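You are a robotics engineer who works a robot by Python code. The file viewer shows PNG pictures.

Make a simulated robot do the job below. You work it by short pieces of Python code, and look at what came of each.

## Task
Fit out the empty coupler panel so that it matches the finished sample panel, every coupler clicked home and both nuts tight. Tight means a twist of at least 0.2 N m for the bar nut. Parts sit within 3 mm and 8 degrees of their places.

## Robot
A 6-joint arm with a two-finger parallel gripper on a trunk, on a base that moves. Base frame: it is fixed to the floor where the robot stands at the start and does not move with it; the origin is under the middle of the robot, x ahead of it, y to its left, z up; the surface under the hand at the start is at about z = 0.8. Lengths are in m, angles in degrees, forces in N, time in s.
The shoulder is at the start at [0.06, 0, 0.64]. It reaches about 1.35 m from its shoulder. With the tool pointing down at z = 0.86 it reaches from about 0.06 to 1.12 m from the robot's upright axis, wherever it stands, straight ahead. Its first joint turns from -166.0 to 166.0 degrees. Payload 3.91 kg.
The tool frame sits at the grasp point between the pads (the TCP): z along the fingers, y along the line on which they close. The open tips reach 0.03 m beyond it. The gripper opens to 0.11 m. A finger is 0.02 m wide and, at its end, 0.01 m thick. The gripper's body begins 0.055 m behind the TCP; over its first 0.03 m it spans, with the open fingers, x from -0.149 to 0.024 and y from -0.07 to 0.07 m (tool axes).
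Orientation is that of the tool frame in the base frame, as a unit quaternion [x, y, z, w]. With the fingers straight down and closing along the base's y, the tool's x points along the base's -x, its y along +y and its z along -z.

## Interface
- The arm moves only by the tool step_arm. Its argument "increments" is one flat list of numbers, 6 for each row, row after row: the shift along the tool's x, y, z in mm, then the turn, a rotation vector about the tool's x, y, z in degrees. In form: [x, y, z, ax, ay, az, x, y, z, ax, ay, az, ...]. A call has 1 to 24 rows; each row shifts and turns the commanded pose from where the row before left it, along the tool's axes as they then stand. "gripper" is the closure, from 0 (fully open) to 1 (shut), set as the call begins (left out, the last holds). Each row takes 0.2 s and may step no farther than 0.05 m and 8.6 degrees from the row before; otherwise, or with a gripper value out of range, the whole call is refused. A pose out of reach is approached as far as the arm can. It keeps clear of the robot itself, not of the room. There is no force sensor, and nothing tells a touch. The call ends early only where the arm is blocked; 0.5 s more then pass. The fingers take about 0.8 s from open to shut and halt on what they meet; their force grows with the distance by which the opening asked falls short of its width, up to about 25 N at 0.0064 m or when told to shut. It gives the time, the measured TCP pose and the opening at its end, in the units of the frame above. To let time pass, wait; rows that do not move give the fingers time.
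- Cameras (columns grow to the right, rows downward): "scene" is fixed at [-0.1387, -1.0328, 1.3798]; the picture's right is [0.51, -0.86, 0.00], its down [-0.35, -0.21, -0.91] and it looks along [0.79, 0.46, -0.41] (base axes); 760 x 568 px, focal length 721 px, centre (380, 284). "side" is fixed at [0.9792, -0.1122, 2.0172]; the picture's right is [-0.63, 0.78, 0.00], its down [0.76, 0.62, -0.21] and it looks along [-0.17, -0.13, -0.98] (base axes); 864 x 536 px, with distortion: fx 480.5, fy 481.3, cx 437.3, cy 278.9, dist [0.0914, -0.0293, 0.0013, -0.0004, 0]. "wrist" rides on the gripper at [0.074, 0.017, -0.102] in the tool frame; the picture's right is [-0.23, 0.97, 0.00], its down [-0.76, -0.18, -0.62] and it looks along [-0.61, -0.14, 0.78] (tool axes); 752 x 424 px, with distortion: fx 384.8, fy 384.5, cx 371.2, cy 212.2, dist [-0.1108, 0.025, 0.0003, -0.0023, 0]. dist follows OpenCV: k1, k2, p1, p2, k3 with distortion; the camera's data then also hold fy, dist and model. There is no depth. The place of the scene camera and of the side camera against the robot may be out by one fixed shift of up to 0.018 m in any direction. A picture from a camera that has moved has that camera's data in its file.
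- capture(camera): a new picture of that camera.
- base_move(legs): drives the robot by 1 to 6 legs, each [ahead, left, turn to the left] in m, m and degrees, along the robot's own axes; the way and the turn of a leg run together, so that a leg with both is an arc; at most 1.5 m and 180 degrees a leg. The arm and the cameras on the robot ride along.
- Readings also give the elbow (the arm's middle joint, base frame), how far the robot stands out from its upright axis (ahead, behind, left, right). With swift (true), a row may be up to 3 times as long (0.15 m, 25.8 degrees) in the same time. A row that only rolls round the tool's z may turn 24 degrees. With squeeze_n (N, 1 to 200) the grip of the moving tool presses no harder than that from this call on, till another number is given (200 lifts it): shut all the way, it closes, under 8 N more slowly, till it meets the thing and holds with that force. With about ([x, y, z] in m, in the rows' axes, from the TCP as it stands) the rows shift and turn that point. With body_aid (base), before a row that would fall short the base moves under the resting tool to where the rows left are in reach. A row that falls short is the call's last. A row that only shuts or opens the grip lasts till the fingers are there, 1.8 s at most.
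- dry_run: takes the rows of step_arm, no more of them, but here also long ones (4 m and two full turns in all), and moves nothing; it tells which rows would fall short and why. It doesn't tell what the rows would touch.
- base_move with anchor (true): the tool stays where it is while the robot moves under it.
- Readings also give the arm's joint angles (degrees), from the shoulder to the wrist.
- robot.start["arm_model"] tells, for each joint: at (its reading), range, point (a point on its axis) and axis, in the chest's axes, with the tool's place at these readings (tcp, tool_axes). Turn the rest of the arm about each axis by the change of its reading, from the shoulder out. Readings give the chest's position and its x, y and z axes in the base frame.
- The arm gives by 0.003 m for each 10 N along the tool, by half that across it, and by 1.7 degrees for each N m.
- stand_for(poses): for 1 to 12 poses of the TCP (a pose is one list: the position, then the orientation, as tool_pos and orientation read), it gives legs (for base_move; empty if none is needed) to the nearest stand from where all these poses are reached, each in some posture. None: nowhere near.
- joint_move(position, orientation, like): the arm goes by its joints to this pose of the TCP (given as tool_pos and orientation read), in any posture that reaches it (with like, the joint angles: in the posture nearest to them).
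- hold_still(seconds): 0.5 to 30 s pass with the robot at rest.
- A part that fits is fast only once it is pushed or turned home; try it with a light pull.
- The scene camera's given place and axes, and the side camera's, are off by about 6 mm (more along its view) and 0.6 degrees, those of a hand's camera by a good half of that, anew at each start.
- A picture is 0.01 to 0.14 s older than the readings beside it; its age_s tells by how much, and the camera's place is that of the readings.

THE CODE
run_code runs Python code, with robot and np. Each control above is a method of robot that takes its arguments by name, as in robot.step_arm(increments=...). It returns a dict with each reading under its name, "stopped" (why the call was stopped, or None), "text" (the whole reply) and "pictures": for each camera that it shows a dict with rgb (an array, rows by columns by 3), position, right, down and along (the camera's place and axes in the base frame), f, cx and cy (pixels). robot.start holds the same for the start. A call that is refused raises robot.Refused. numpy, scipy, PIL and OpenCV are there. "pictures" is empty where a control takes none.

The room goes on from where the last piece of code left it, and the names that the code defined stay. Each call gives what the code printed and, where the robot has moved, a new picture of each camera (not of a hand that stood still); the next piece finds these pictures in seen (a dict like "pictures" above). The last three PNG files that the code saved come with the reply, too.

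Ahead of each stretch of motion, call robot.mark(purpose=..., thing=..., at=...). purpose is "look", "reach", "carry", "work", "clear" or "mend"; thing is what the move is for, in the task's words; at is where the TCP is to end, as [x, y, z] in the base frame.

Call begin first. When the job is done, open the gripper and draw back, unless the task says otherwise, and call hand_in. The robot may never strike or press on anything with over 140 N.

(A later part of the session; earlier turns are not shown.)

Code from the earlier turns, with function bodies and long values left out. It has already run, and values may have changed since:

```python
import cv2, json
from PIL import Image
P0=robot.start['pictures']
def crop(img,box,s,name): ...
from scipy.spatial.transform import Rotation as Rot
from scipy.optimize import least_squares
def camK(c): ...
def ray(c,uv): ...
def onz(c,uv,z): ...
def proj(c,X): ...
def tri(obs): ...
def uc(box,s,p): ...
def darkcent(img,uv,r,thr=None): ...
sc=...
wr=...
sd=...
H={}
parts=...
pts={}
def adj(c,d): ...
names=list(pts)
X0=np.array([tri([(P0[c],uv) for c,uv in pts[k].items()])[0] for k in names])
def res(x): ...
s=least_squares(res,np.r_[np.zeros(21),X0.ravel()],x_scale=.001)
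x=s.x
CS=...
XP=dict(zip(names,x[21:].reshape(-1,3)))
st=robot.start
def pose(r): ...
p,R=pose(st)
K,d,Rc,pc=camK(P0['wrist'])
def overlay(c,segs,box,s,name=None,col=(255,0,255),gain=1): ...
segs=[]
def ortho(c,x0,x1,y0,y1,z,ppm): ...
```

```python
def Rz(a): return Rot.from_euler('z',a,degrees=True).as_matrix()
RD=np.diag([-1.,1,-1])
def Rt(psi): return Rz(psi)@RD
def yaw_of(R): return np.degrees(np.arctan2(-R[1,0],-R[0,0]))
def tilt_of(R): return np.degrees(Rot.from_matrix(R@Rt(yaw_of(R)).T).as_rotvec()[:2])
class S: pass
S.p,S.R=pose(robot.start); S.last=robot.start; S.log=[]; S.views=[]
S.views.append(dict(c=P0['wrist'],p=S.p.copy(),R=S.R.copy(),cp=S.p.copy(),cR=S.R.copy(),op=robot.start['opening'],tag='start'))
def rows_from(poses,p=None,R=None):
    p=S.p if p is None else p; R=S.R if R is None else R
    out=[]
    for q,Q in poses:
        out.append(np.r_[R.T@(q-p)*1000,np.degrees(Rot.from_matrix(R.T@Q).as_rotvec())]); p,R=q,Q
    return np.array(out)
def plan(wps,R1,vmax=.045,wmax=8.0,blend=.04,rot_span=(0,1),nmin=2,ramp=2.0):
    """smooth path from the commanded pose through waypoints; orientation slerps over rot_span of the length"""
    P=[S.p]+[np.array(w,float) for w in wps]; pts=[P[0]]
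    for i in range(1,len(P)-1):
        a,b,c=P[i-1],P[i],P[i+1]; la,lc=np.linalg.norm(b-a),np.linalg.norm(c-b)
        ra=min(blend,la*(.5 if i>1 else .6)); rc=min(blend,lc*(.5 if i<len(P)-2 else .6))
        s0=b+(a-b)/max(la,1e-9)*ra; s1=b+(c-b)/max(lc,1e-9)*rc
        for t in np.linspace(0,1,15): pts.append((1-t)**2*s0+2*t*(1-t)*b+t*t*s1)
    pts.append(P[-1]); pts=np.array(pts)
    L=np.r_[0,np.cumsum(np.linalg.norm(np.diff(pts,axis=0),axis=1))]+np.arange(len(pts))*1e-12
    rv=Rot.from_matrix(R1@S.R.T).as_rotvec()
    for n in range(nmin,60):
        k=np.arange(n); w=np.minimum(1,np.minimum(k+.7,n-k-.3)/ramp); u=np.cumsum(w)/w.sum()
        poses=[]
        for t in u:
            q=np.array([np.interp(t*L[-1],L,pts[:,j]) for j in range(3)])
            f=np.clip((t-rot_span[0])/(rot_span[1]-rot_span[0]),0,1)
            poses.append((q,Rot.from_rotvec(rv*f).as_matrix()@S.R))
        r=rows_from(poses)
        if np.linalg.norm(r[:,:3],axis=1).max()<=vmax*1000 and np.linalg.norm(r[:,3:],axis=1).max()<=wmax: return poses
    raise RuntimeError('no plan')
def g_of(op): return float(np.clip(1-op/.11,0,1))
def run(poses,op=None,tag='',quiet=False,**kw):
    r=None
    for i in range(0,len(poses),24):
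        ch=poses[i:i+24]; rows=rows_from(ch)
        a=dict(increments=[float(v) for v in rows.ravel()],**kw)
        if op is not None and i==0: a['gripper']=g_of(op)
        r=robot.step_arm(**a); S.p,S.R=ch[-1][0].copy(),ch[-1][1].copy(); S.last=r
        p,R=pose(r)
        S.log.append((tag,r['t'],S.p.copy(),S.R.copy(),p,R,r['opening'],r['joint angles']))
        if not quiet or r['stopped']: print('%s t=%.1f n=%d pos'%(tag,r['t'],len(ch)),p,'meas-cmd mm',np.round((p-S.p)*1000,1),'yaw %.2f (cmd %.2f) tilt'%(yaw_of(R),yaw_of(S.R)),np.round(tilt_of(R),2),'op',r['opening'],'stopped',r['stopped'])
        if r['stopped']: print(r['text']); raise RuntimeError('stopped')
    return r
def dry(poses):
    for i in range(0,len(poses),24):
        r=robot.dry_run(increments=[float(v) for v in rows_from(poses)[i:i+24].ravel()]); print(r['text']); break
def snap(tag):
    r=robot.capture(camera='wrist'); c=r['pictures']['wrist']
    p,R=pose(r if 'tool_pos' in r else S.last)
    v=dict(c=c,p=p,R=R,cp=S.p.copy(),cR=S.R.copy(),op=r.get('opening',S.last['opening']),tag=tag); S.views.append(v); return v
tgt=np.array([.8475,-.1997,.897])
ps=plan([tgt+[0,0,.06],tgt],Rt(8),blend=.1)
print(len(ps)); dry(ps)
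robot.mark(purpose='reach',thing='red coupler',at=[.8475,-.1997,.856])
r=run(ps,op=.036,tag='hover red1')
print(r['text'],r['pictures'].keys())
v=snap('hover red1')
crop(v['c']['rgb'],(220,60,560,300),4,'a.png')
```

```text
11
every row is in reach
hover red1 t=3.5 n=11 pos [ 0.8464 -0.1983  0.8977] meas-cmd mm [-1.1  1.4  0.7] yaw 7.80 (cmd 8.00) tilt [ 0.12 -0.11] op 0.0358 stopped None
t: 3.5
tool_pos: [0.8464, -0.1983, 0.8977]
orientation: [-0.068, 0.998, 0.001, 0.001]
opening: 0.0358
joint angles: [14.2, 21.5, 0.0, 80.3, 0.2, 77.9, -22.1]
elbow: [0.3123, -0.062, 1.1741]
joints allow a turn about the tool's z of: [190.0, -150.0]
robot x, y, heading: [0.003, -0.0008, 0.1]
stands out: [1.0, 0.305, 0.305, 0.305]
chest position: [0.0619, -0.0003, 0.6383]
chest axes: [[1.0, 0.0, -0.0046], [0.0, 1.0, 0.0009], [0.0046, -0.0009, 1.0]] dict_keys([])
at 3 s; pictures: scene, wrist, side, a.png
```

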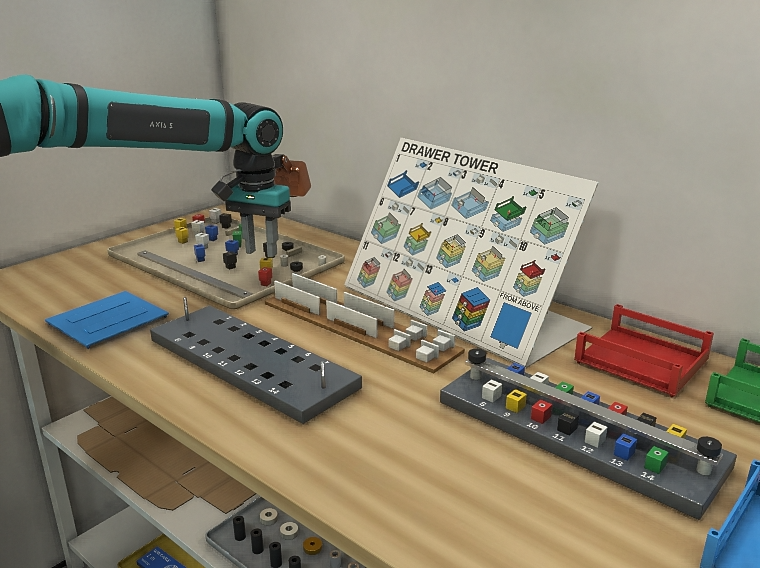

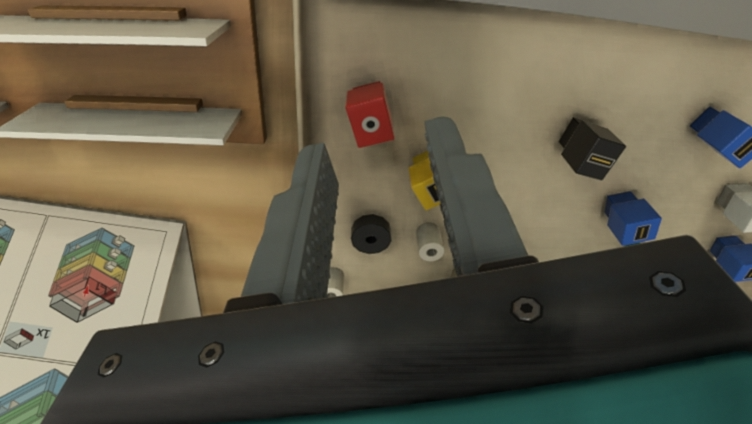

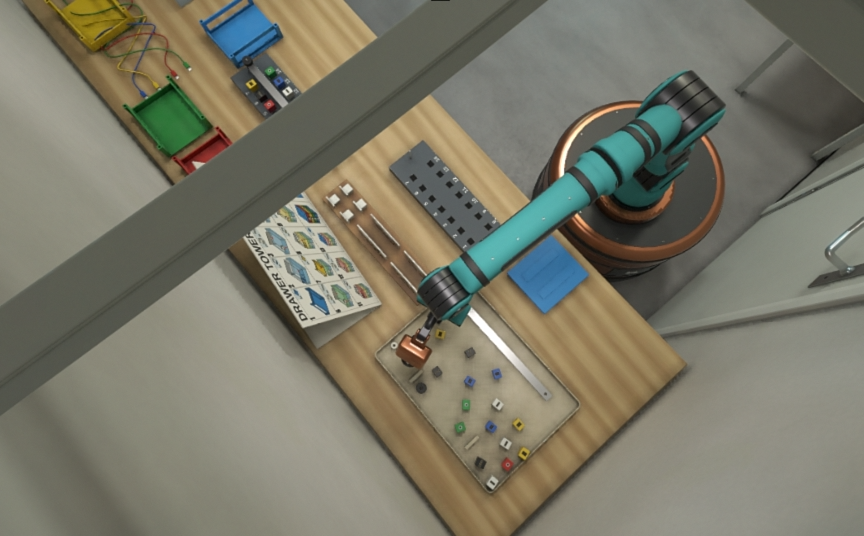

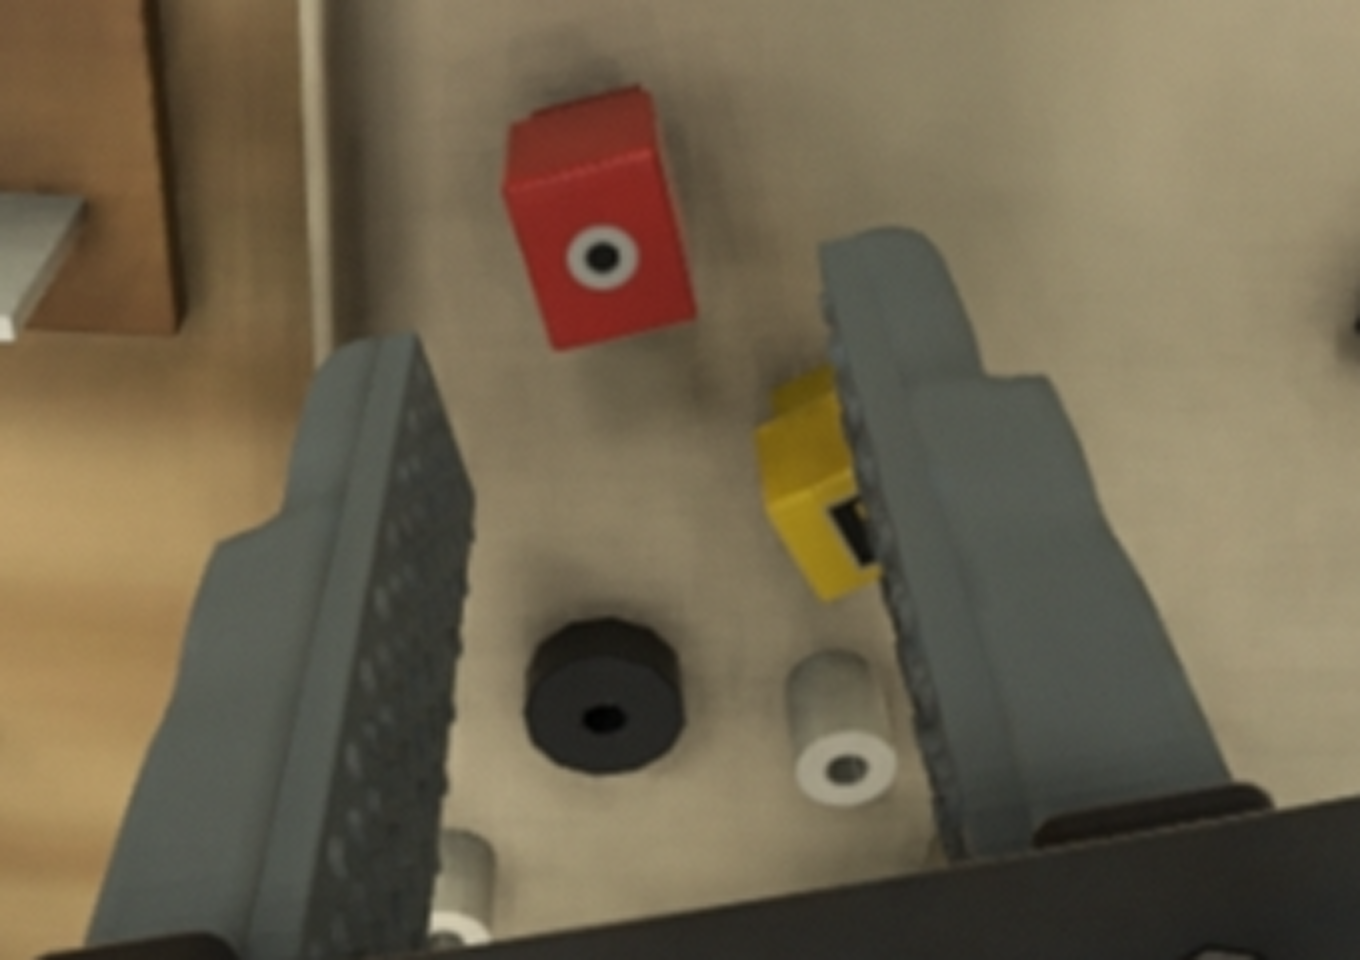

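```python
for v in S.views:
    K,d,Rc,pc=camK(v['c']); print(v['R'].T@(pc-v['p']),(Rc@v['R']).ravel())
v=S.views[-1]
crop(v['c']['rgb'],(540,95,752,300),6,'a.png')
fobs=[((.01,-.05505,.03),uc((100,140),5,(668,121))),((-.01,-.05505,.03),uc((100,140),5,(769,311))),((.01,.05505,.03),uc((500,80),5,(136,104))),((-.01,.05505,.03),uc((500,80),5,(137,335))),
((.01,-.0179,.03),uc((220,60),4,(415,331))),((-.01,-.0179,.03),uc((220,60),4,(475,493))),((.01,.0179,.03),uc((220,60),4,(820,246)))]
Rct=np.mean([camK(v['c'])[2]@v['R'] for v in S.views],0); u,s_,vt=np.linalg.svd(Rct); Rct=u@vt
CT0=dict(P0['wrist']); CT0['position']=np.array([.0744,.017,-.1018]); CT0['right'],CT0['down'],CT0['along']=Rct
for X,uv in fobs: print(X,uv,proj(CT0,X)-uv)
def rf(x):
    c=adj(CT0,x[:6]); r=[]
    for X,uv in fobs:
        X=np.array(X); X[1]+=np.sign(X[1])*x[6]; X[0]*=1+x[7]
        r+=list((proj(c,X)-uv)/.4)
    return np.r_[r,x[:3]/.004,x[3:6]/.007,x[6]/.002,x[7]/.05]
s=least_squares(rf,np.zeros(8),x_scale=.001); print(s.x,s.fun)
```

```text
[ 0.0749  0.0168 -0.1016] [-0.2297  0.9733 -0.0026 -0.7605 -0.1811 -0.6235 -0.6073 -0.1412  0.7818]
[ 0.0747  0.0165 -0.1022] [-0.2265  0.974  -0.0011 -0.762  -0.1779 -0.6226 -0.6066 -0.1402  0.7825]
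(0.01, -0.05505, 0.03) [233.2 163.8] [-0.8139 -1.7303]
(-0.01, -0.05505, 0.03) [253.4 201.8] [-0.8602 -1.0187]
(0.01, 0.05505, 0.03) [526.8 100.4] [-14.7176   2.5179]
(-0.01, 0.05505, 0.03) [527.  146.6] [-14.0298   3.1311]
(0.01, -0.0179, 0.03) [323.375 142.375] [-3.0684  0.0541]
(-0.01, -0.0179, 0.03) [338.375 182.875] [-3.3322  1.3402]
(0.01, 0.0179, 0.03) [424.625 121.125] [-12.31     1.7767]
[-0.0016 -0.0034  0.0036 -0.0032 -0.0018  0.0036  0.0011 -0.0433] [ 0.3982 -1.0364 -0.29   -1.3179  0.384  -0.4661 -0.2659 -0.5347  0.7624  1.1203 -0.6632  2.3811 -0.4008 -0.1579 -0.3991 -0.8599  0.8906 -0.4544 -0.2624
  0.5159  0.5705 -0.8665]
at 3 s; pictures: a.png
```

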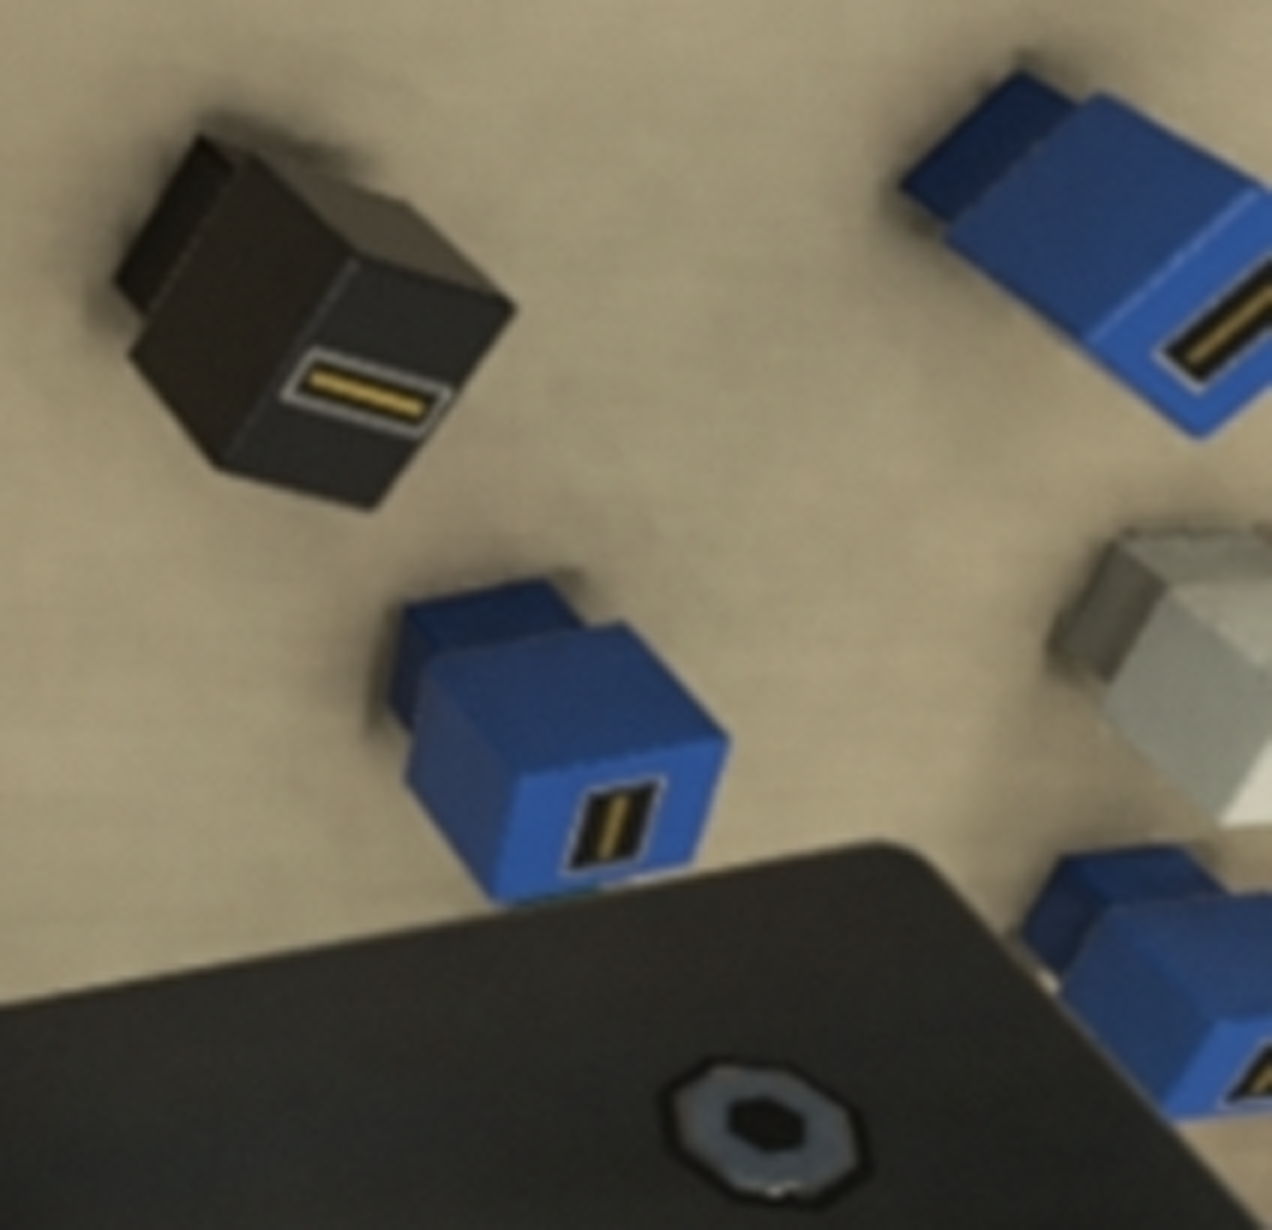

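```python
from scipy.ndimage import map_coordinates, gaussian_filter
CAL=np.array([-0.0016,-0.0034,0.0036,-0.0032,-0.0018,0.0036])
def cam_tool(cal=None): return adj(CT0,CAL if cal is None else cal)
def toolpose(v):
    "tool pose from the camera data (4 decimals)"
    K,d,Rc,pc=camK(v['c']); R=Rc.T@camK(CT0)[2]; return pc-R@CT0['position'],R
def cam_at(p,R,v=None,cal=None):
    ct=cam_tool(cal); o=dict(ct); o['position']=p+R@ct['position']
    for k in('right','down','along'): o[k]=R@ct[k]
    if v is not None: o['rgb']=v['c']['rgb']
    return o
def wcam(v,cal=None): return cam_at(*toolpose(v),v,cal)
def tcam(v,cal=None): return cam_at(np.zeros(3),np.eye(3),v,cal)
# gripper body mask in the wrist picture
BODY=np.array([(38,424),(78,340),(92,316),(135,312),(226,296),(470,258),(660,226),(712,220),(752,255),(752,424)],np.int32)
def finger_mask(op):
    m=np.zeros((424,752),np.uint8); cv2.fillPoly(m,[BODY],1); ct=cam_tool()
    for sg in(-1,1):
        for (t,z0,z1) in((.0105,.03,.01),(.017,.012,-.02),(.022,-.01,-.055)):
            X=np.array([[x,sg*(op/2+.0005+y),z] for x in(-.0102,.0102) for y in(0,t) for z in(z0,z1)])
            cv2.fillConvexPoly(m,cv2.convexHull(np.round(proj(ct,X)).astype(np.int32)),1)
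    return cv2.dilate(m,np.ones((5,5),np.uint8))
DIM=dict(bu=.018,bv=.022,bh=.020,fu=.0148,fv=.016,fh=.011)
def cboxes(D):  # object frame: x = long axis (v), y = short axis (u), z up, origin at top centre
    return [(np.array([0,0,-D['bh']/2]),np.array([D['bv'],D['bu'],D['bh']])/2),(np.array([0,0,-D['bh']-D['fh']/2]),np.array([D['fv'],D['fu'],D['fh']])/2)]
def box_samples(n=9):
    out=[]
    for ax in range(3):
        o=[a for a in range(3) if a!=ax]
        for s0 in(-1,1):
            for s1 in(-1,1):
                for t in np.linspace(-.78,.78,n):
                    q=np.zeros(3);q[ax]=t;q[o[0]]=s0;q[o[1]]=s1; e=np.zeros(3);e[ax]=1; out.append((q,e))
    return np.array([a for a,b in out]),np.array([b for a,b in out])
BQ,BE=box_samples()
def cpoints(D): return np.vstack([c+BQ*h for c,h in cboxes(D)]),np.vstack([BE,BE])
def occluded(X,eye,boxes,grow=0.):
    occ=np.zeros(len(X),bool)
    for c,h,R in boxes:
        o=(X-c)@R; dd=(eye-X)@R; hh=h+grow
        with np.errstate(divide='ignore',invalid='ignore'):
            t0=(-hh-o)/dd;t1=(hh-o)/dd
        tn=np.minimum(t0,t1).max(1);tf=np.maximum(t0,t1).min(1)
        occ|=(tf>np.maximum(tn,0))&(tn<1)
    return occ
def wboxes(p,R,D=None): return [(p+R@c,h,R) for c,h in cboxes(D or DIM)]
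def find_edges(c,X,E,rng,mask=None,minG=2.5,sign=None):
    img=c['rgb'].astype(np.float32)
    uv=proj(c,X).reshape(-1,2); t=proj(c,X+E*1e-4).reshape(-1,2)-uv; t/=np.linalg.norm(t,axis=1)[:,None]+1e-12
    n=np.c_[-t[:,1],t[:,0]]
    ss=np.arange(-rng-1.5,rng+1.51,.25); tt=np.array([-1.5,-.75,0,.75,1.5])
    G=uv[:,None,None,:]+n[:,None,None,:]*ss[None,:,None,None]+t[:,None,None,:]*tt[None,None,:,None]
    pr=np.stack([map_coordinates(img[...,k],[G[...,1],G[...,0]],order=1,mode='nearest').mean(2) for k in range(3)],-1)
    g=np.linalg.norm(pr[:,6:]-pr[:,:-6],axis=2)/1.5; sm=ss[3:-3]
    w=g*np.exp(-.5*(sm/(rng*.8))**2)
    pk=np.zeros_like(g,bool); pk[:,1:-1]=(g[:,1:-1]>=g[:,:-2])&(g[:,1:-1]>=g[:,2:])
    j=np.argmax(w*pk,1); i=np.arange(len(X)); ok=pk[i,j]&(g[i,j]>minG)
    off=np.zeros(len(X))
    for a in i[ok]:
        lo,hi=max(j[a]-5,0),min(j[a]+6,len(sm)); ww=np.clip(g[a,lo:hi]-.6*g[a,j[a]],0,None); off[a]=(ww*sm[lo:hi]).sum()/ww.sum()
    m=uv+n*off[:,None]; h,wd=img.shape[:2]
    ok&=(uv[:,0]>4)&(uv[:,0]<wd-5)&(uv[:,1]>4)&(uv[:,1]<h-5)
    if mask is not None:
        for q in (uv,m): ok&=mask[np.clip(np.round(q[:,1]).astype(int),0,h-1),np.clip(np.round(q[:,0]).astype(int),0,wd-1)]==0
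    return ok,m,n,np.clip(g[i,j]/15,.2,1)
def coupler_meas(c,p,R,rng,mask,others=(),D=None):
    D=D or DIM; Xo,Eo=cpoints(D); X=Xo@R.T+p; eye=np.array(c['position'])
    vis=~occluded(X,eye,wboxes(p,R,D),-1e-4)&~occluded(X,eye,list(others),.001)
    nb=len(BQ); vis[nb:]&=~occluded(X[nb:],eye,wboxes(p,R,D)[:1],.0006)
    ok,m,n,w=find_edges(c,X,Eo@R.T,rng,mask); idx=np.where(ok&vis)[0]
    return idx,m[idx],n[idx],w[idx]
def csegs(p,R,D=None):
    out=[]
    for c,h in cboxes(D or DIM):
        for ax in range(3):
            o=[a for a in range(3) if a!=ax]
            for s0 in(-1,1):
                for s1 in(-1,1):
                    q=np.zeros((2,3));q[:,ax]=[-1,1];q[:,o[0]]=s0;q[:,o[1]]=s1; out.append((c+q*h)@R.T+p)
    return out
v=S.views[1]; c=wcam(v)
cor={'red1':[uc((220,60),4,q) for q in[(503,190),(656,149),(697,317),(555,352)]],
     'blk1':[uc((540,95),6,q) for q in[(355,262),(517,307),(372,512),(220,468)]],
     'blu2':[uc((540,95),6,q) for q in[(522,777),(730,738),(693,862),(497,902)]]}
for k,q in cor.items():
    X=onz(c,q,.8395); print(k,X.mean(0),XP[k],np.linalg.norm(X-np.roll(X,1,0),axis=1),[round(np.degrees(np.arctan2(*(X[i]-X[i-1])[1::-1])),1) for i in range(4)])
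for k,q in dict(nut1=(604,716),sp1=(846,768)).items(): print(k,onz(c,uc((220,60),4,q),XP[k][2]),XP[k])
```

```text
red1 [ 0.8467 -0.2019  0.8395] [ 0.8475 -0.1997  0.8394] [0.0206 0.017  0.0206 0.0168] [np.float64(-170.9), np.float64(100.2), np.float64(8.6), np.float64(-80.1)]
blk1 [ 0.8754 -0.0908  0.8395] [ 0.8776 -0.0858  0.8395] [0.02   0.0161 0.0207 0.016 ] [np.float64(159.9), np.float64(71.2), np.float64(-20.2), np.float64(-111.1)]
blu2 [ 0.9271 -0.0511  0.8395] [ 0.9304 -0.0445  0.8395] [0.017  0.0205 0.0165 0.0201] [np.float64(-170.0), np.float64(97.6), np.float64(8.6), np.float64(-81.0)]
nut1 [ 0.9312 -0.2099  0.8224] [ 0.9348 -0.2081  0.8224]
sp1 [ 0.9418 -0.1734  0.8269] [ 0.9445 -0.1702  0.8269]
at 3 s; pictures: none, as the robot has not moved
```

```python
def rectc(q): # diagonal crossing
    a,b,c_,d_=[np.r_[x,1] for x in q]; X=np.cross(np.cross(a,c_),np.cross(b,d_)); return X[:2]/X[2]
for k in cor: pts[k]['w1']=rectc(cor[k])
pts['nut1']['w1']=uc((220,60),4,(604,716)); pts['sp1']['w1']=uc((220,60),4,(846,768))
def res(x):
    cs={'scene':adj(P0['scene'],np.r_[x[0:3]+x[18:21],x[3:6]]),'side':adj(P0['side'],np.r_[x[6:9]+x[18:21],x[9:12]]),'wrist':wcam(S.views[0],x[12:18]),'w1':wcam(S.views[1],x[12:18])}
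    for i,k in enumerate(('wrist','w1')): cs[k]=adj(cs[k],x[23+6*i:29+6*i])
    X=x[35:].reshape(-1,3); r=[]
    for cn in cs:
        ii=[i for i,k in enumerate(names) if cn in pts[k]]
        r+=list(((proj(cs[cn],X[ii])-np.array([pts[names[i]][cn] for i in ii]))/.3).ravel())
    r+=list(x[0:3]/.005)+list(x[3:6]/.007)+list(x[6:9]/.005)+list(x[9:12]/.007)+list(x[12:15]/.004)+list(x[15:18]/.005)+list(x[18:21]/.01)
    r+=list(x[23:35]/np.tile([.0005]*3+[.0015]*3,2))
    hz=X[[names.index('h%d'%k) for k in range(1,15)],2]; r+=list((hz-hz.mean())/.0003)
    cz=X[:16,2]; r+=list((cz-cz.mean())/.0004)
    c=cam_tool(x[12:18])
    for Xf,uv in fobs:
        Xf=np.array(Xf); Xf[1]+=np.sign(Xf[1])*x[21]; Xf[0]*=1+x[22]; r+=list((proj(c,Xf)-uv)/.5)
    return np.r_[r,x[21]/.002,x[22]/.05]
x0=np.r_[np.zeros(12),CAL,np.zeros(17),np.array([XP[k] for k in names]).ravel()]
s=least_squares(res,x0,x_scale=.001); x=s.x
print(x[:12],x[18:23],'\ncal',x[12:18],'\n',x[23:35],np.sqrt(np.mean(s.fun**2)))
cov=np.linalg.inv(s.jac.T@s.jac); print('sd cal',np.sqrt(np.diag(cov))[12:18],'sd red1',np.sqrt(np.diag(cov))[35:38])
CAL=x[12:18].copy()
CS={'scene':adj(P0['scene'],np.r_[x[0:3]+x[18:21],x[3:6]]),'side':adj(P0['side'],np.r_[x[6:9]+x[18:21],x[9:12]])}
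XP=dict(zip(names,x[35:].reshape(-1,3)))
for k in names: print(k,XP[k])
c=wcam(S.views[1])
for k,q in cor.items():
    X=onz(c,q,XP[k][2]); print(k,X.mean(0),np.linalg.norm(X-np.roll(X,1,0),axis=1))
```

```text
[ 0.002  -0.0014  0.0002  0.0016 -0.0006  0.0014 -0.0001  0.0017 -0.0021  0.0076 -0.0002 -0.0026] [ 0.0078  0.0011 -0.0076  0.0012 -0.0435] 
cal [-0.0019 -0.0033  0.0033 -0.0024  0.0009  0.0035] 
 [-0.0001  0.0001 -0.0001 -0.0001  0.0006  0.0006  0.0001 -0.0001  0.0001  0.     -0.0004 -0.0005] 0.3465413896786708
sd cal [0.0005 0.0004 0.0006 0.0024 0.003  0.0017] sd red1 [0.0008 0.0005 0.0013]
red1 [ 0.8489 -0.2023  0.8354]
yel1 [ 0.8896 -0.1712  0.8355]
blk1 [ 0.8782 -0.0884  0.8354]
blk2 [ 0.9643 -0.1211  0.8355]
blu1 [ 0.8777 -0.0072  0.8358]
blu2 [ 0.9313 -0.0475  0.8354]
grn1 [ 0.9794 -0.0207  0.8356]
wht1 [0.9314 0.0361 0.8355]
grn2 [ 1.0274 -0.0007  0.8354]
blu3 [0.981  0.0546 0.8355]
yel2 [0.9368 0.101  0.8355]
wht2 [0.9885 0.1022 0.8355]
yel3 [0.979  0.1473 0.8354]
red2 [1.0219 0.1322 0.8354]
blk3 [1.0578 0.0823 0.8354]
wht3 [1.0738 0.1284 0.8355]
nut1 [ 0.9355 -0.2106  0.8178]
nut2 [ 1.0168 -0.1274  0.8181]
sp1 [ 0.9455 -0.1732  0.8231]
sp2 [ 0.9803 -0.2423  0.8239]
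barA [ 0.7868 -0.2031  0.8103]
barB [0.8386 0.1133 0.8098]
h1 [ 0.655  -0.2598  0.8241]
h2 [ 0.6482 -0.2972  0.8241]
h3 [ 0.6413 -0.3345  0.8241]
h4 [ 0.6345 -0.3719  0.8241]
h5 [ 0.6277 -0.4094  0.8242]
h6 [ 0.621  -0.4468  0.8241]
h7 [ 0.614  -0.4843  0.8242]
h8 [ 0.596  -0.2493  0.8241]
h9 [ 0.5893 -0.2863  0.8241]
h10 [ 0.5823 -0.3237  0.8241]
h11 [ 0.5755 -0.3611  0.8241]
h12 [ 0.5688 -0.3988  0.8241]
h13 [ 0.562  -0.436   0.8241]
h14 [ 0.5552 -0.4735  0.8241]
s1top [ 0.6345 -0.2091  0.8641]
s2top [ 0.5762 -0.5241  0.8643]
s1base [ 0.6336 -0.2093  0.8243]
s2base [ 0.5764 -0.5243  0.8244]
red1 [ 0.8486 -0.2021  0.8354] [0.0211 0.0175 0.0212 0.0173]
blk1 [ 0.8779 -0.0882  0.8354] [0.0205 0.0164 0.0212 0.0164]
blu2 [ 0.9308 -0.0476  0.8354] [0.0173 0.021  0.0168 0.0205]
at 3 s; pictures: none, as the robot has not moved
```

```python
ZT=.8354
YAW=dict(red1=9,yel1=118,blk1=-20,blk2=75,blu1=55,blu2=98.5,grn1=40,wht1=90,grn2=-35,blu3=90,yel2=83,wht2=95,yel3=5,red2=0,blk3=100,wht3=0)
CP={k:np.r_[XP[k][:2],ZT,YAW[k]] for k in YAW}   # couplers in the tray
DIM=dict(bu=.017,bv=.021,bh=.020,fu=.0148,fv=.016,fh=.010)
v=S.views[1]; c=wcam(v); mask=finger_mask(v['op'])
ks=['red1','blk1','blu2','blu1','yel1']; dk=list(DIM)
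x=np.r_[[DIM[k] for k in dk],np.concatenate([CP[k][[0,1,3]]*[1,1,.001] for k in ks])]
for rng in(4,3,2,1.5,1.5):
    D=dict(zip(dk,x[:6])); M=[]
    for i,k in enumerate(ks):
        q=x[6+3*i:9+3*i]; oth=[b for kk in CP if kk!=k for b in wboxes(CP[kk][:3],Rz(CP[kk][3]))]
        M.append(coupler_meas(c,np.r_[q[:2],ZT],Rz(q[2]*1000),rng,mask,oth,D))
    def f(x):
        D=dict(zip(dk,x[:6])); Xo,_=cpoints(D); r=[]
        for i,(idx,m,n,w) in enumerate(M):
            q=x[6+3*i:9+3*i]; X=Xo[idx]@Rz(q[2]*1000).T+np.r_[q[:2],ZT]
            r+=list(((proj(c,X)-m)*n).sum(1)*w)
        return np.array(r)
    s=least_squares(f,x,x_scale=.001,loss='soft_l1',f_scale=.3); x=s.x
print(dict(zip(dk,np.round(x[:6]*1000,2))),np.sqrt(np.mean(s.fun**2)),[len(m[0]) for m in M])
DIM=dict(zip(dk,x[:6])); segs=[]
for i,k in enumerate(ks):
    q=x[6+3*i:9+3*i]; CP[k]=np.r_[q[:2],ZT,q[2]*1000]; print(k,CP[k]); segs+=csegs(CP[k][:3],Rz(CP[k][3]))
overlay(c,segs,(330,70,460,220),6,'a.png',col=(0,255,0),gain=1.4)
overlay(c,segs,(540,95,752,260),6,'b.png',col=(0,255,0),gain=1.4)
# panel
PAN=dict(x=.6050,y=-.3666,z=.8241,yaw=-10.3,pitch=.038,row=.06,hu=.016,hv=.017)
def hole_local(k,Pn=None):
    Pn=Pn or PAN; i=(k-1)%7; return np.array([Pn['row']/2*(1 if k<=7 else -1),(3-i)*Pn['pitch'],0])
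def pan_w(X,Pn=None):
    Pn=Pn or PAN; return np.asarray(X)@Rz(Pn['yaw']).T+[Pn['x'],Pn['y'],Pn['z']]
def hole_pts(Pn,holes):
    X=[];E=[]
    for k in holes:
        h=hole_local(k,Pn)
        for sg in(-1,1):
            for t in np.linspace(-.65,.65,5):
                X.append(h+[sg*Pn['hv']/2,t*Pn['hu']/2,0]);E.append([0,1,0]); X.append(h+[t*Pn['hv']/2,sg*Pn['hu']/2,0]);E.append([1,0,0])
    return pan_w(np.array(X),Pn),np.array(E,float)@Rz(Pn['yaw']).T
v=S.views[0]; c=wcam(v); mask=finger_mask(v['op']); pk=['x','y','yaw','pitch','row','hu','hv']
for rng in(3,2,1.5):
    X,E=hole_pts(PAN,range(1,15)); ok,m,n,w=find_edges(c,X,E,rng,mask)
    def f(x):
        Pn=dict(PAN);Pn.update(zip(pk,x)); X,_=hole_pts(Pn,range(1,15)); return (((proj(c,X)-m)*n).sum(1)*w)[ok]
    s=least_squares(f,[PAN[k] for k in pk],x_scale=[.001,.001,.1,.001,.001,.001,.001],loss='soft_l1',f_scale=.3); PAN.update(zip(pk,s.x))
print({k:round(float(a),5) for k,a in PAN.items()},np.sqrt(np.mean(s.fun**2)),ok.sum())
```

```text
{'bu': np.float64(17.55), 'bv': np.float64(21.39), 'bh': np.float64(19.25), 'fu': np.float64(14.18), 'fv': np.float64(15.84), 'fh': np.float64(10.57)} 0.3759754939774074 [90, 104, 87, 90, 38]
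red1 [ 0.8485 -0.2022  0.8354  8.1933]
blk1 [  0.8776  -0.0884   0.8354 -21.4434]
blu2 [ 0.9308 -0.048   0.8354 99.6538]
blu1 [ 0.8764 -0.0083  0.8354 56.9767]
yel1 [  0.8892  -0.1717   0.8354 113.6577]
{'x': 0.60547, 'y': -0.36694, 'z': 0.8241, 'yaw': -10.38644, 'pitch': 0.03808, 'row': 0.06005, 'hu': 0.01608, 'hv': 0.01462} 0.11307029056918425 272
at 3 s; pictures: a.png, b.png
```

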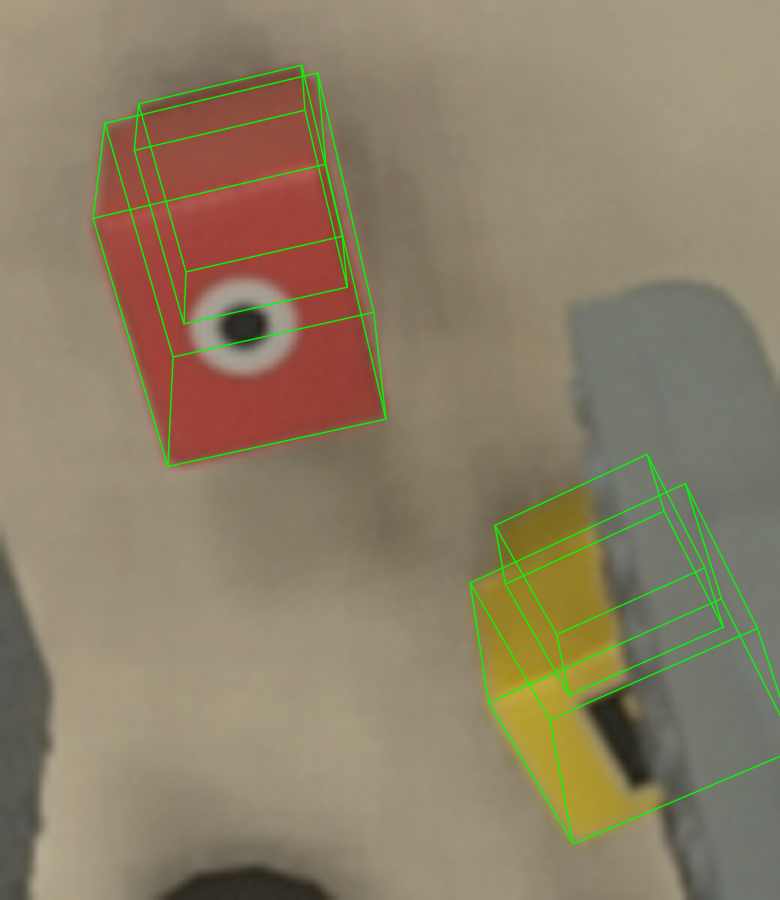

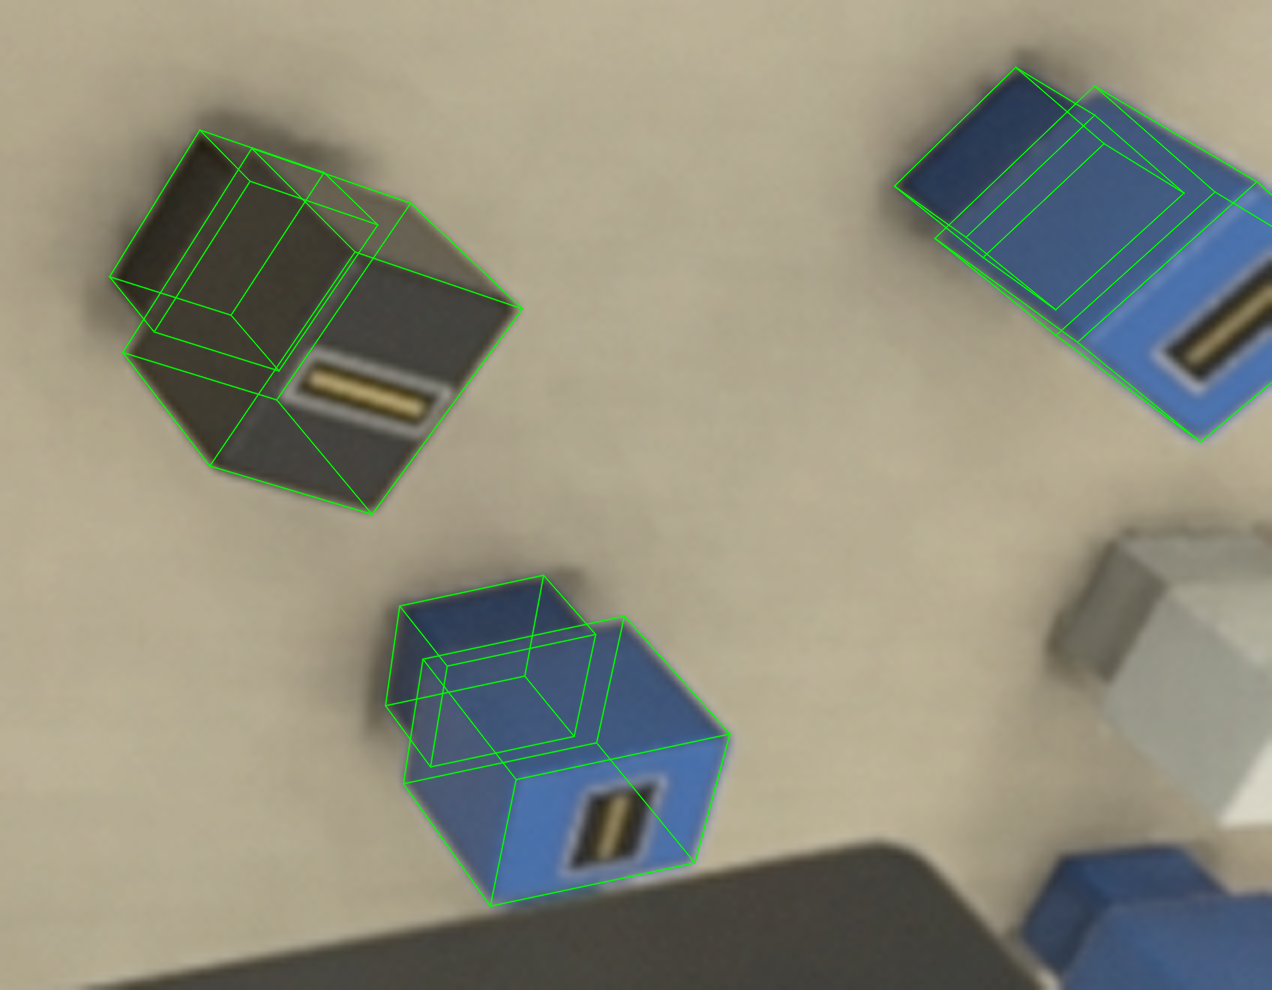

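```python
def hsegs(Pn=None,holes=range(1,15)):
    Pn=Pn or PAN
    return [pan_w(hole_local(k,Pn)+np.array([[1,1,0],[1,-1,0],[-1,-1,0],[-1,1,0],[1,1,0]])*[Pn['hv']/2,Pn['hu']/2,0],Pn) for k in holes]
def ortho2(c,cen,yaw,hx,hy,ppm):
    xs=np.arange(hx,-hx,-1/ppm);ys=np.arange(hy,-hy,-1/ppm); Y,X=np.meshgrid(ys,xs)
    W=np.c_[X.ravel(),Y.ravel(),0*X.ravel()]@Rz(yaw).T+cen
    uv=proj(c,W).reshape(*X.shape,2).astype(np.float32)
    return cv2.remap(c['rgb'],uv[...,0],uv[...,1],cv2.INTER_CUBIC)
cen=np.array([PAN['x'],PAN['y'],PAN['z']])
Image.fromarray(np.vstack([ortho2(cc,cen,PAN['yaw'],.05,.18,4000) for cc in (wcam(S.views[0]),CS['scene'],CS['side'])])).save('a.png')
# sample
q=[tri([(CS['scene'],uc((430,330),4,a)),(CS['side'],uc((210,40),9,b))]) for a,b in [((910,491),(535,275)),((751,308),(533,579)),((988,398),(373,396)),((668,388),(698,459)),((1119,452),(332,177))]]
for a in q: print(a)
zs=np.mean([a[0][2] for a in q[:4]])
c8=onz(CS['scene'],uc((430,330),4,(250,216)),zs); c14=onz(CS['scene'],uc((430,330),4,(910,491)),zs); c1=onz(CS['scene'],uc((430,330),4,(343,149)),zs); c7=onz(CS['scene'],uc((430,330),4,(988,398)),zs)
sy=np.degrees(np.arctan2(*(c8-c14)[1::-1]))-90; scen=(c8+c14+c1+c7)/4; print(scen,sy,np.linalg.norm(c8-c14)/6)
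Image.fromarray(np.vstack([ortho2(cc,scen,sy,.05,.18,4000) for cc in (wcam(S.views[0]),CS['scene'],CS['side'])])).save('b.png')
```

```text
(array([ 0.6296, -0.9625,  0.8454]), [array([-0.1,  0. ]), array([-0.1, -0. ])])
(array([ 0.7023, -0.8984,  0.8451]), [array([-0.4,  0.1]), array([-0.2, -0.1])])
(array([ 0.6888, -0.973 ,  0.8451]), [array([-0.9,  0.3]), array([-0.4, -0.2])])
(array([ 0.6436, -0.8874,  0.846 ]), [array([-0.5,  0.2]), array([-0.2, -0.1])])
(array([ 0.65  , -1.013 ,  0.8652]), [array([-0.4,  0.1]), array([-0.2, -0.1])])
[ 0.6805 -0.856   0.8454] -10.713374077022806 0.0380929745316181
at 3 s; pictures: a.png, b.png
```

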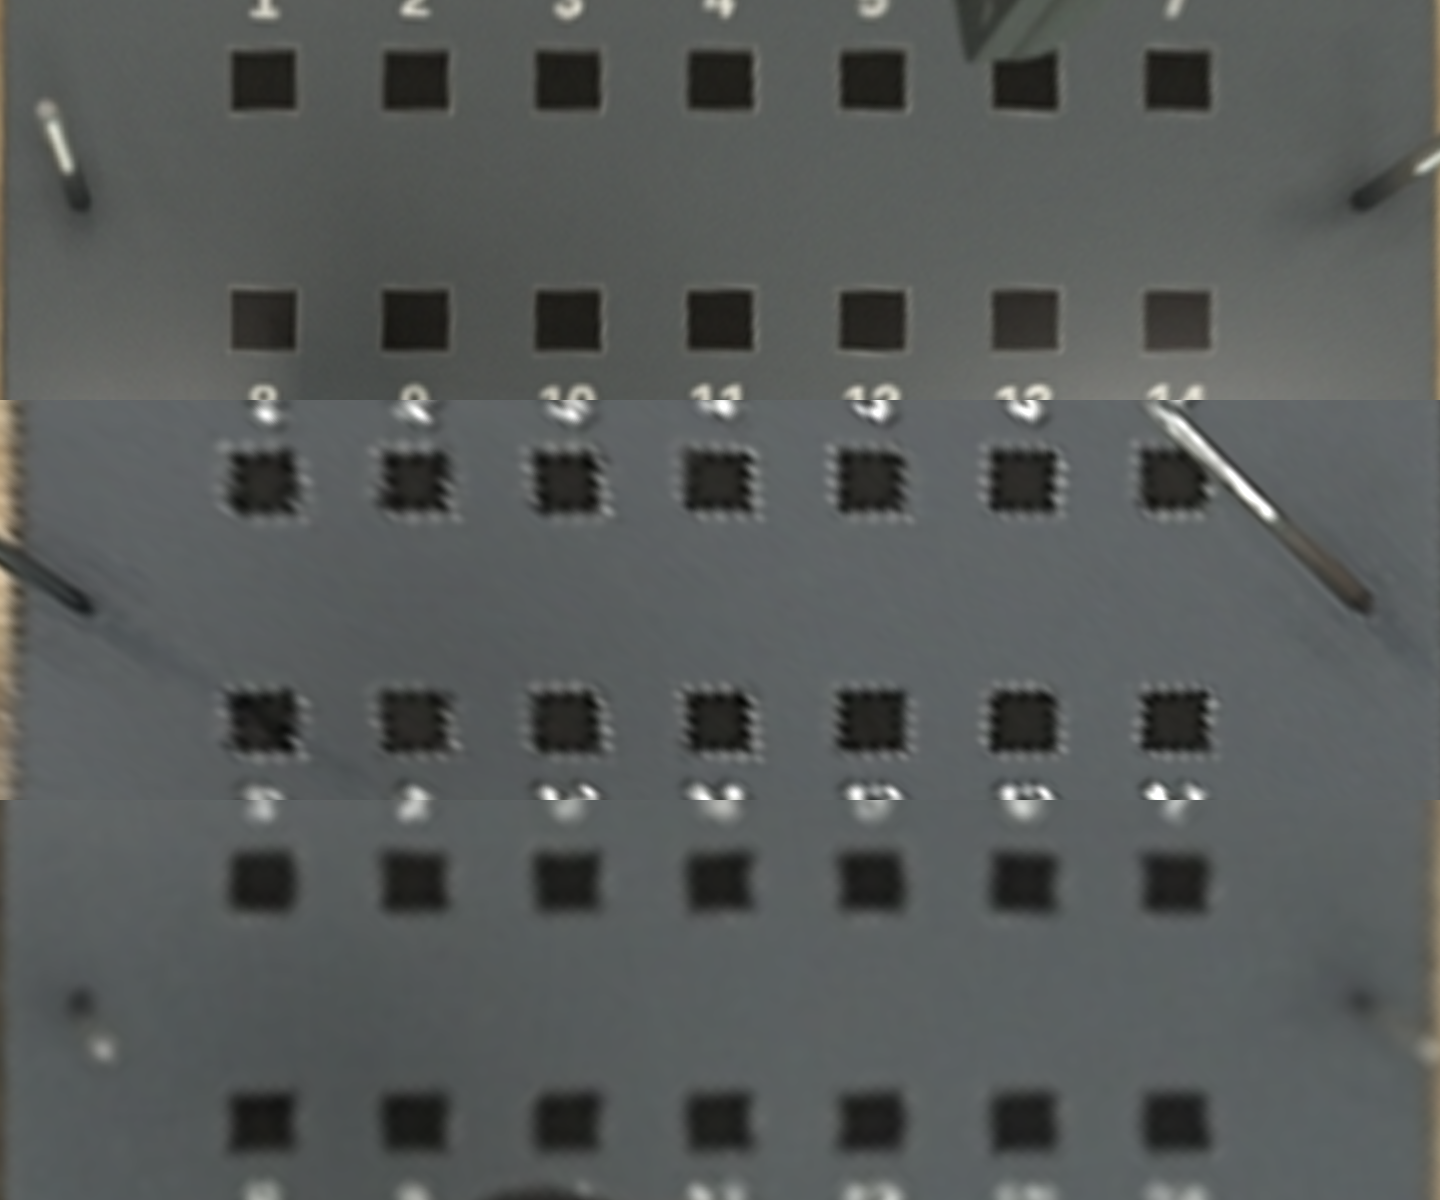

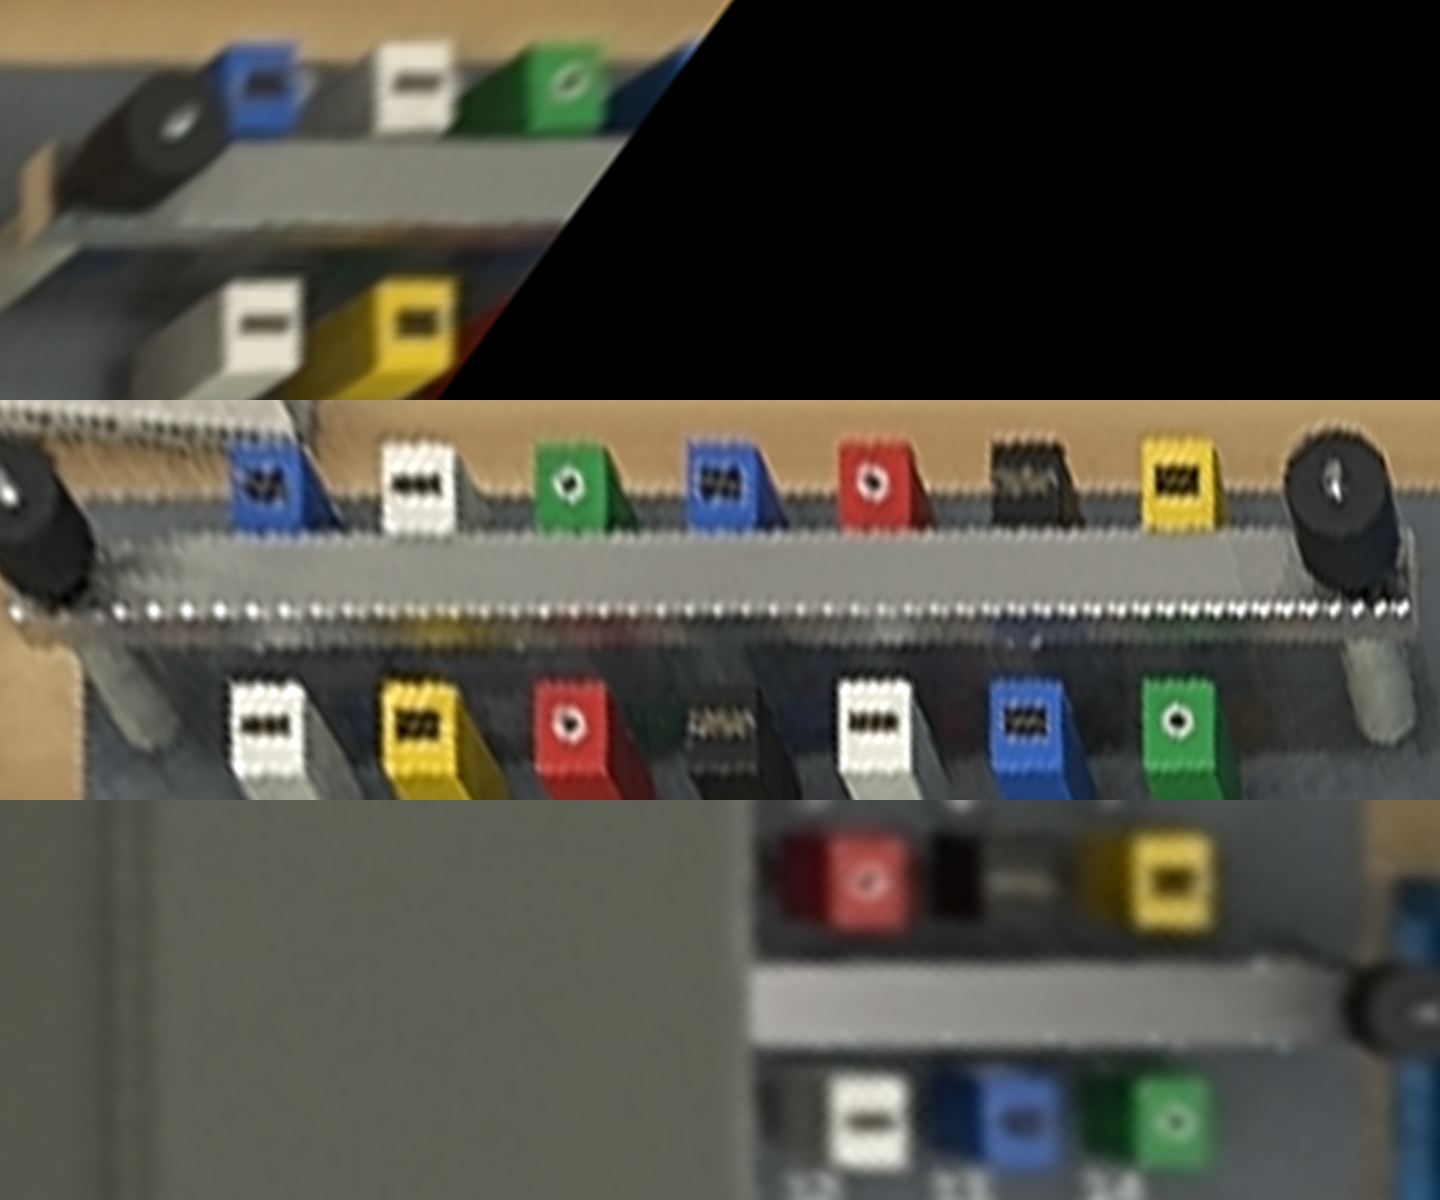

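```python
def goto_rel(v,tp,tR,**kw):
    "commanded pose that should bring the tool (as seen in view v) to tp,tR"
    p,R=toolpose(v); return tp+(v['cp']-p), tR@R.T@v['cR']
for v in S.views:
    p,R=toolpose(v); print(p,v['p'],yaw_of(R),tilt_of(R),yaw_of(v['R']),tilt_of(v['R']))
v=S.views[-1]
tp=np.r_[CP['red1'][:2],ZT+.017]
cp,cR=goto_rel(v,tp,Rt(CP['red1'][3])); cR=Rt(yaw_of(cR))
r=run(plan([cp+[0,0,.025],cp],cR,vmax=.02),tag='down')
v1=snap('at red1')
r=run([(S.p,S.R)],op=0,tag='close')
v2=snap('closed red1')
crop(v1['c']['rgb'],(290,80,470,240),5,'a.png');crop(v2['c']['rgb'],(290,80,470,240),5,'b.png')
for v in (v1,v2):
    p,R=toolpose(v); print(p,v['p'],yaw_of(R),tilt_of(R))
```

```text
[ 0.5264 -0.2537  1.0816] [ 0.5268 -0.2535  1.0818] 0.020295778382151894 [-0.0808  0.0714] 0.11447692961329094 [-0.1147  0.1145]
[ 0.8462 -0.1988  0.8981] [ 0.8464 -0.1983  0.8977] 7.890000967500396 [ 0.0826 -0.0684] 7.795679012219233 [ 0.1221 -0.1065]
down t=4.7 n=4 pos [ 0.8499 -0.2024  0.8527] meas-cmd mm [0.1 0.8 1.4] yaw 8.26 (cmd 8.30) tilt [ 0.25 -0.21] op 0.0358 stopped None
close t=5.2 n=1 pos [ 0.85   -0.2007  0.8526] meas-cmd mm [0.2 2.5 1.3] yaw 8.26 (cmd 8.30) tilt [ 0.24 -0.1 ] op 0.0173 stopped None
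[ 0.8489 -0.2019  0.8532] [ 0.8499 -0.2024  0.8527] 8.323115766471135 [ 0.1615 -0.0003]
[ 0.8494 -0.2002  0.8534] [ 0.85   -0.2007  0.8526] 8.35778313503047 [ 0.1638 -0.0007]
at 5 s; pictures: scene, wrist, side, a.png, b.png
```

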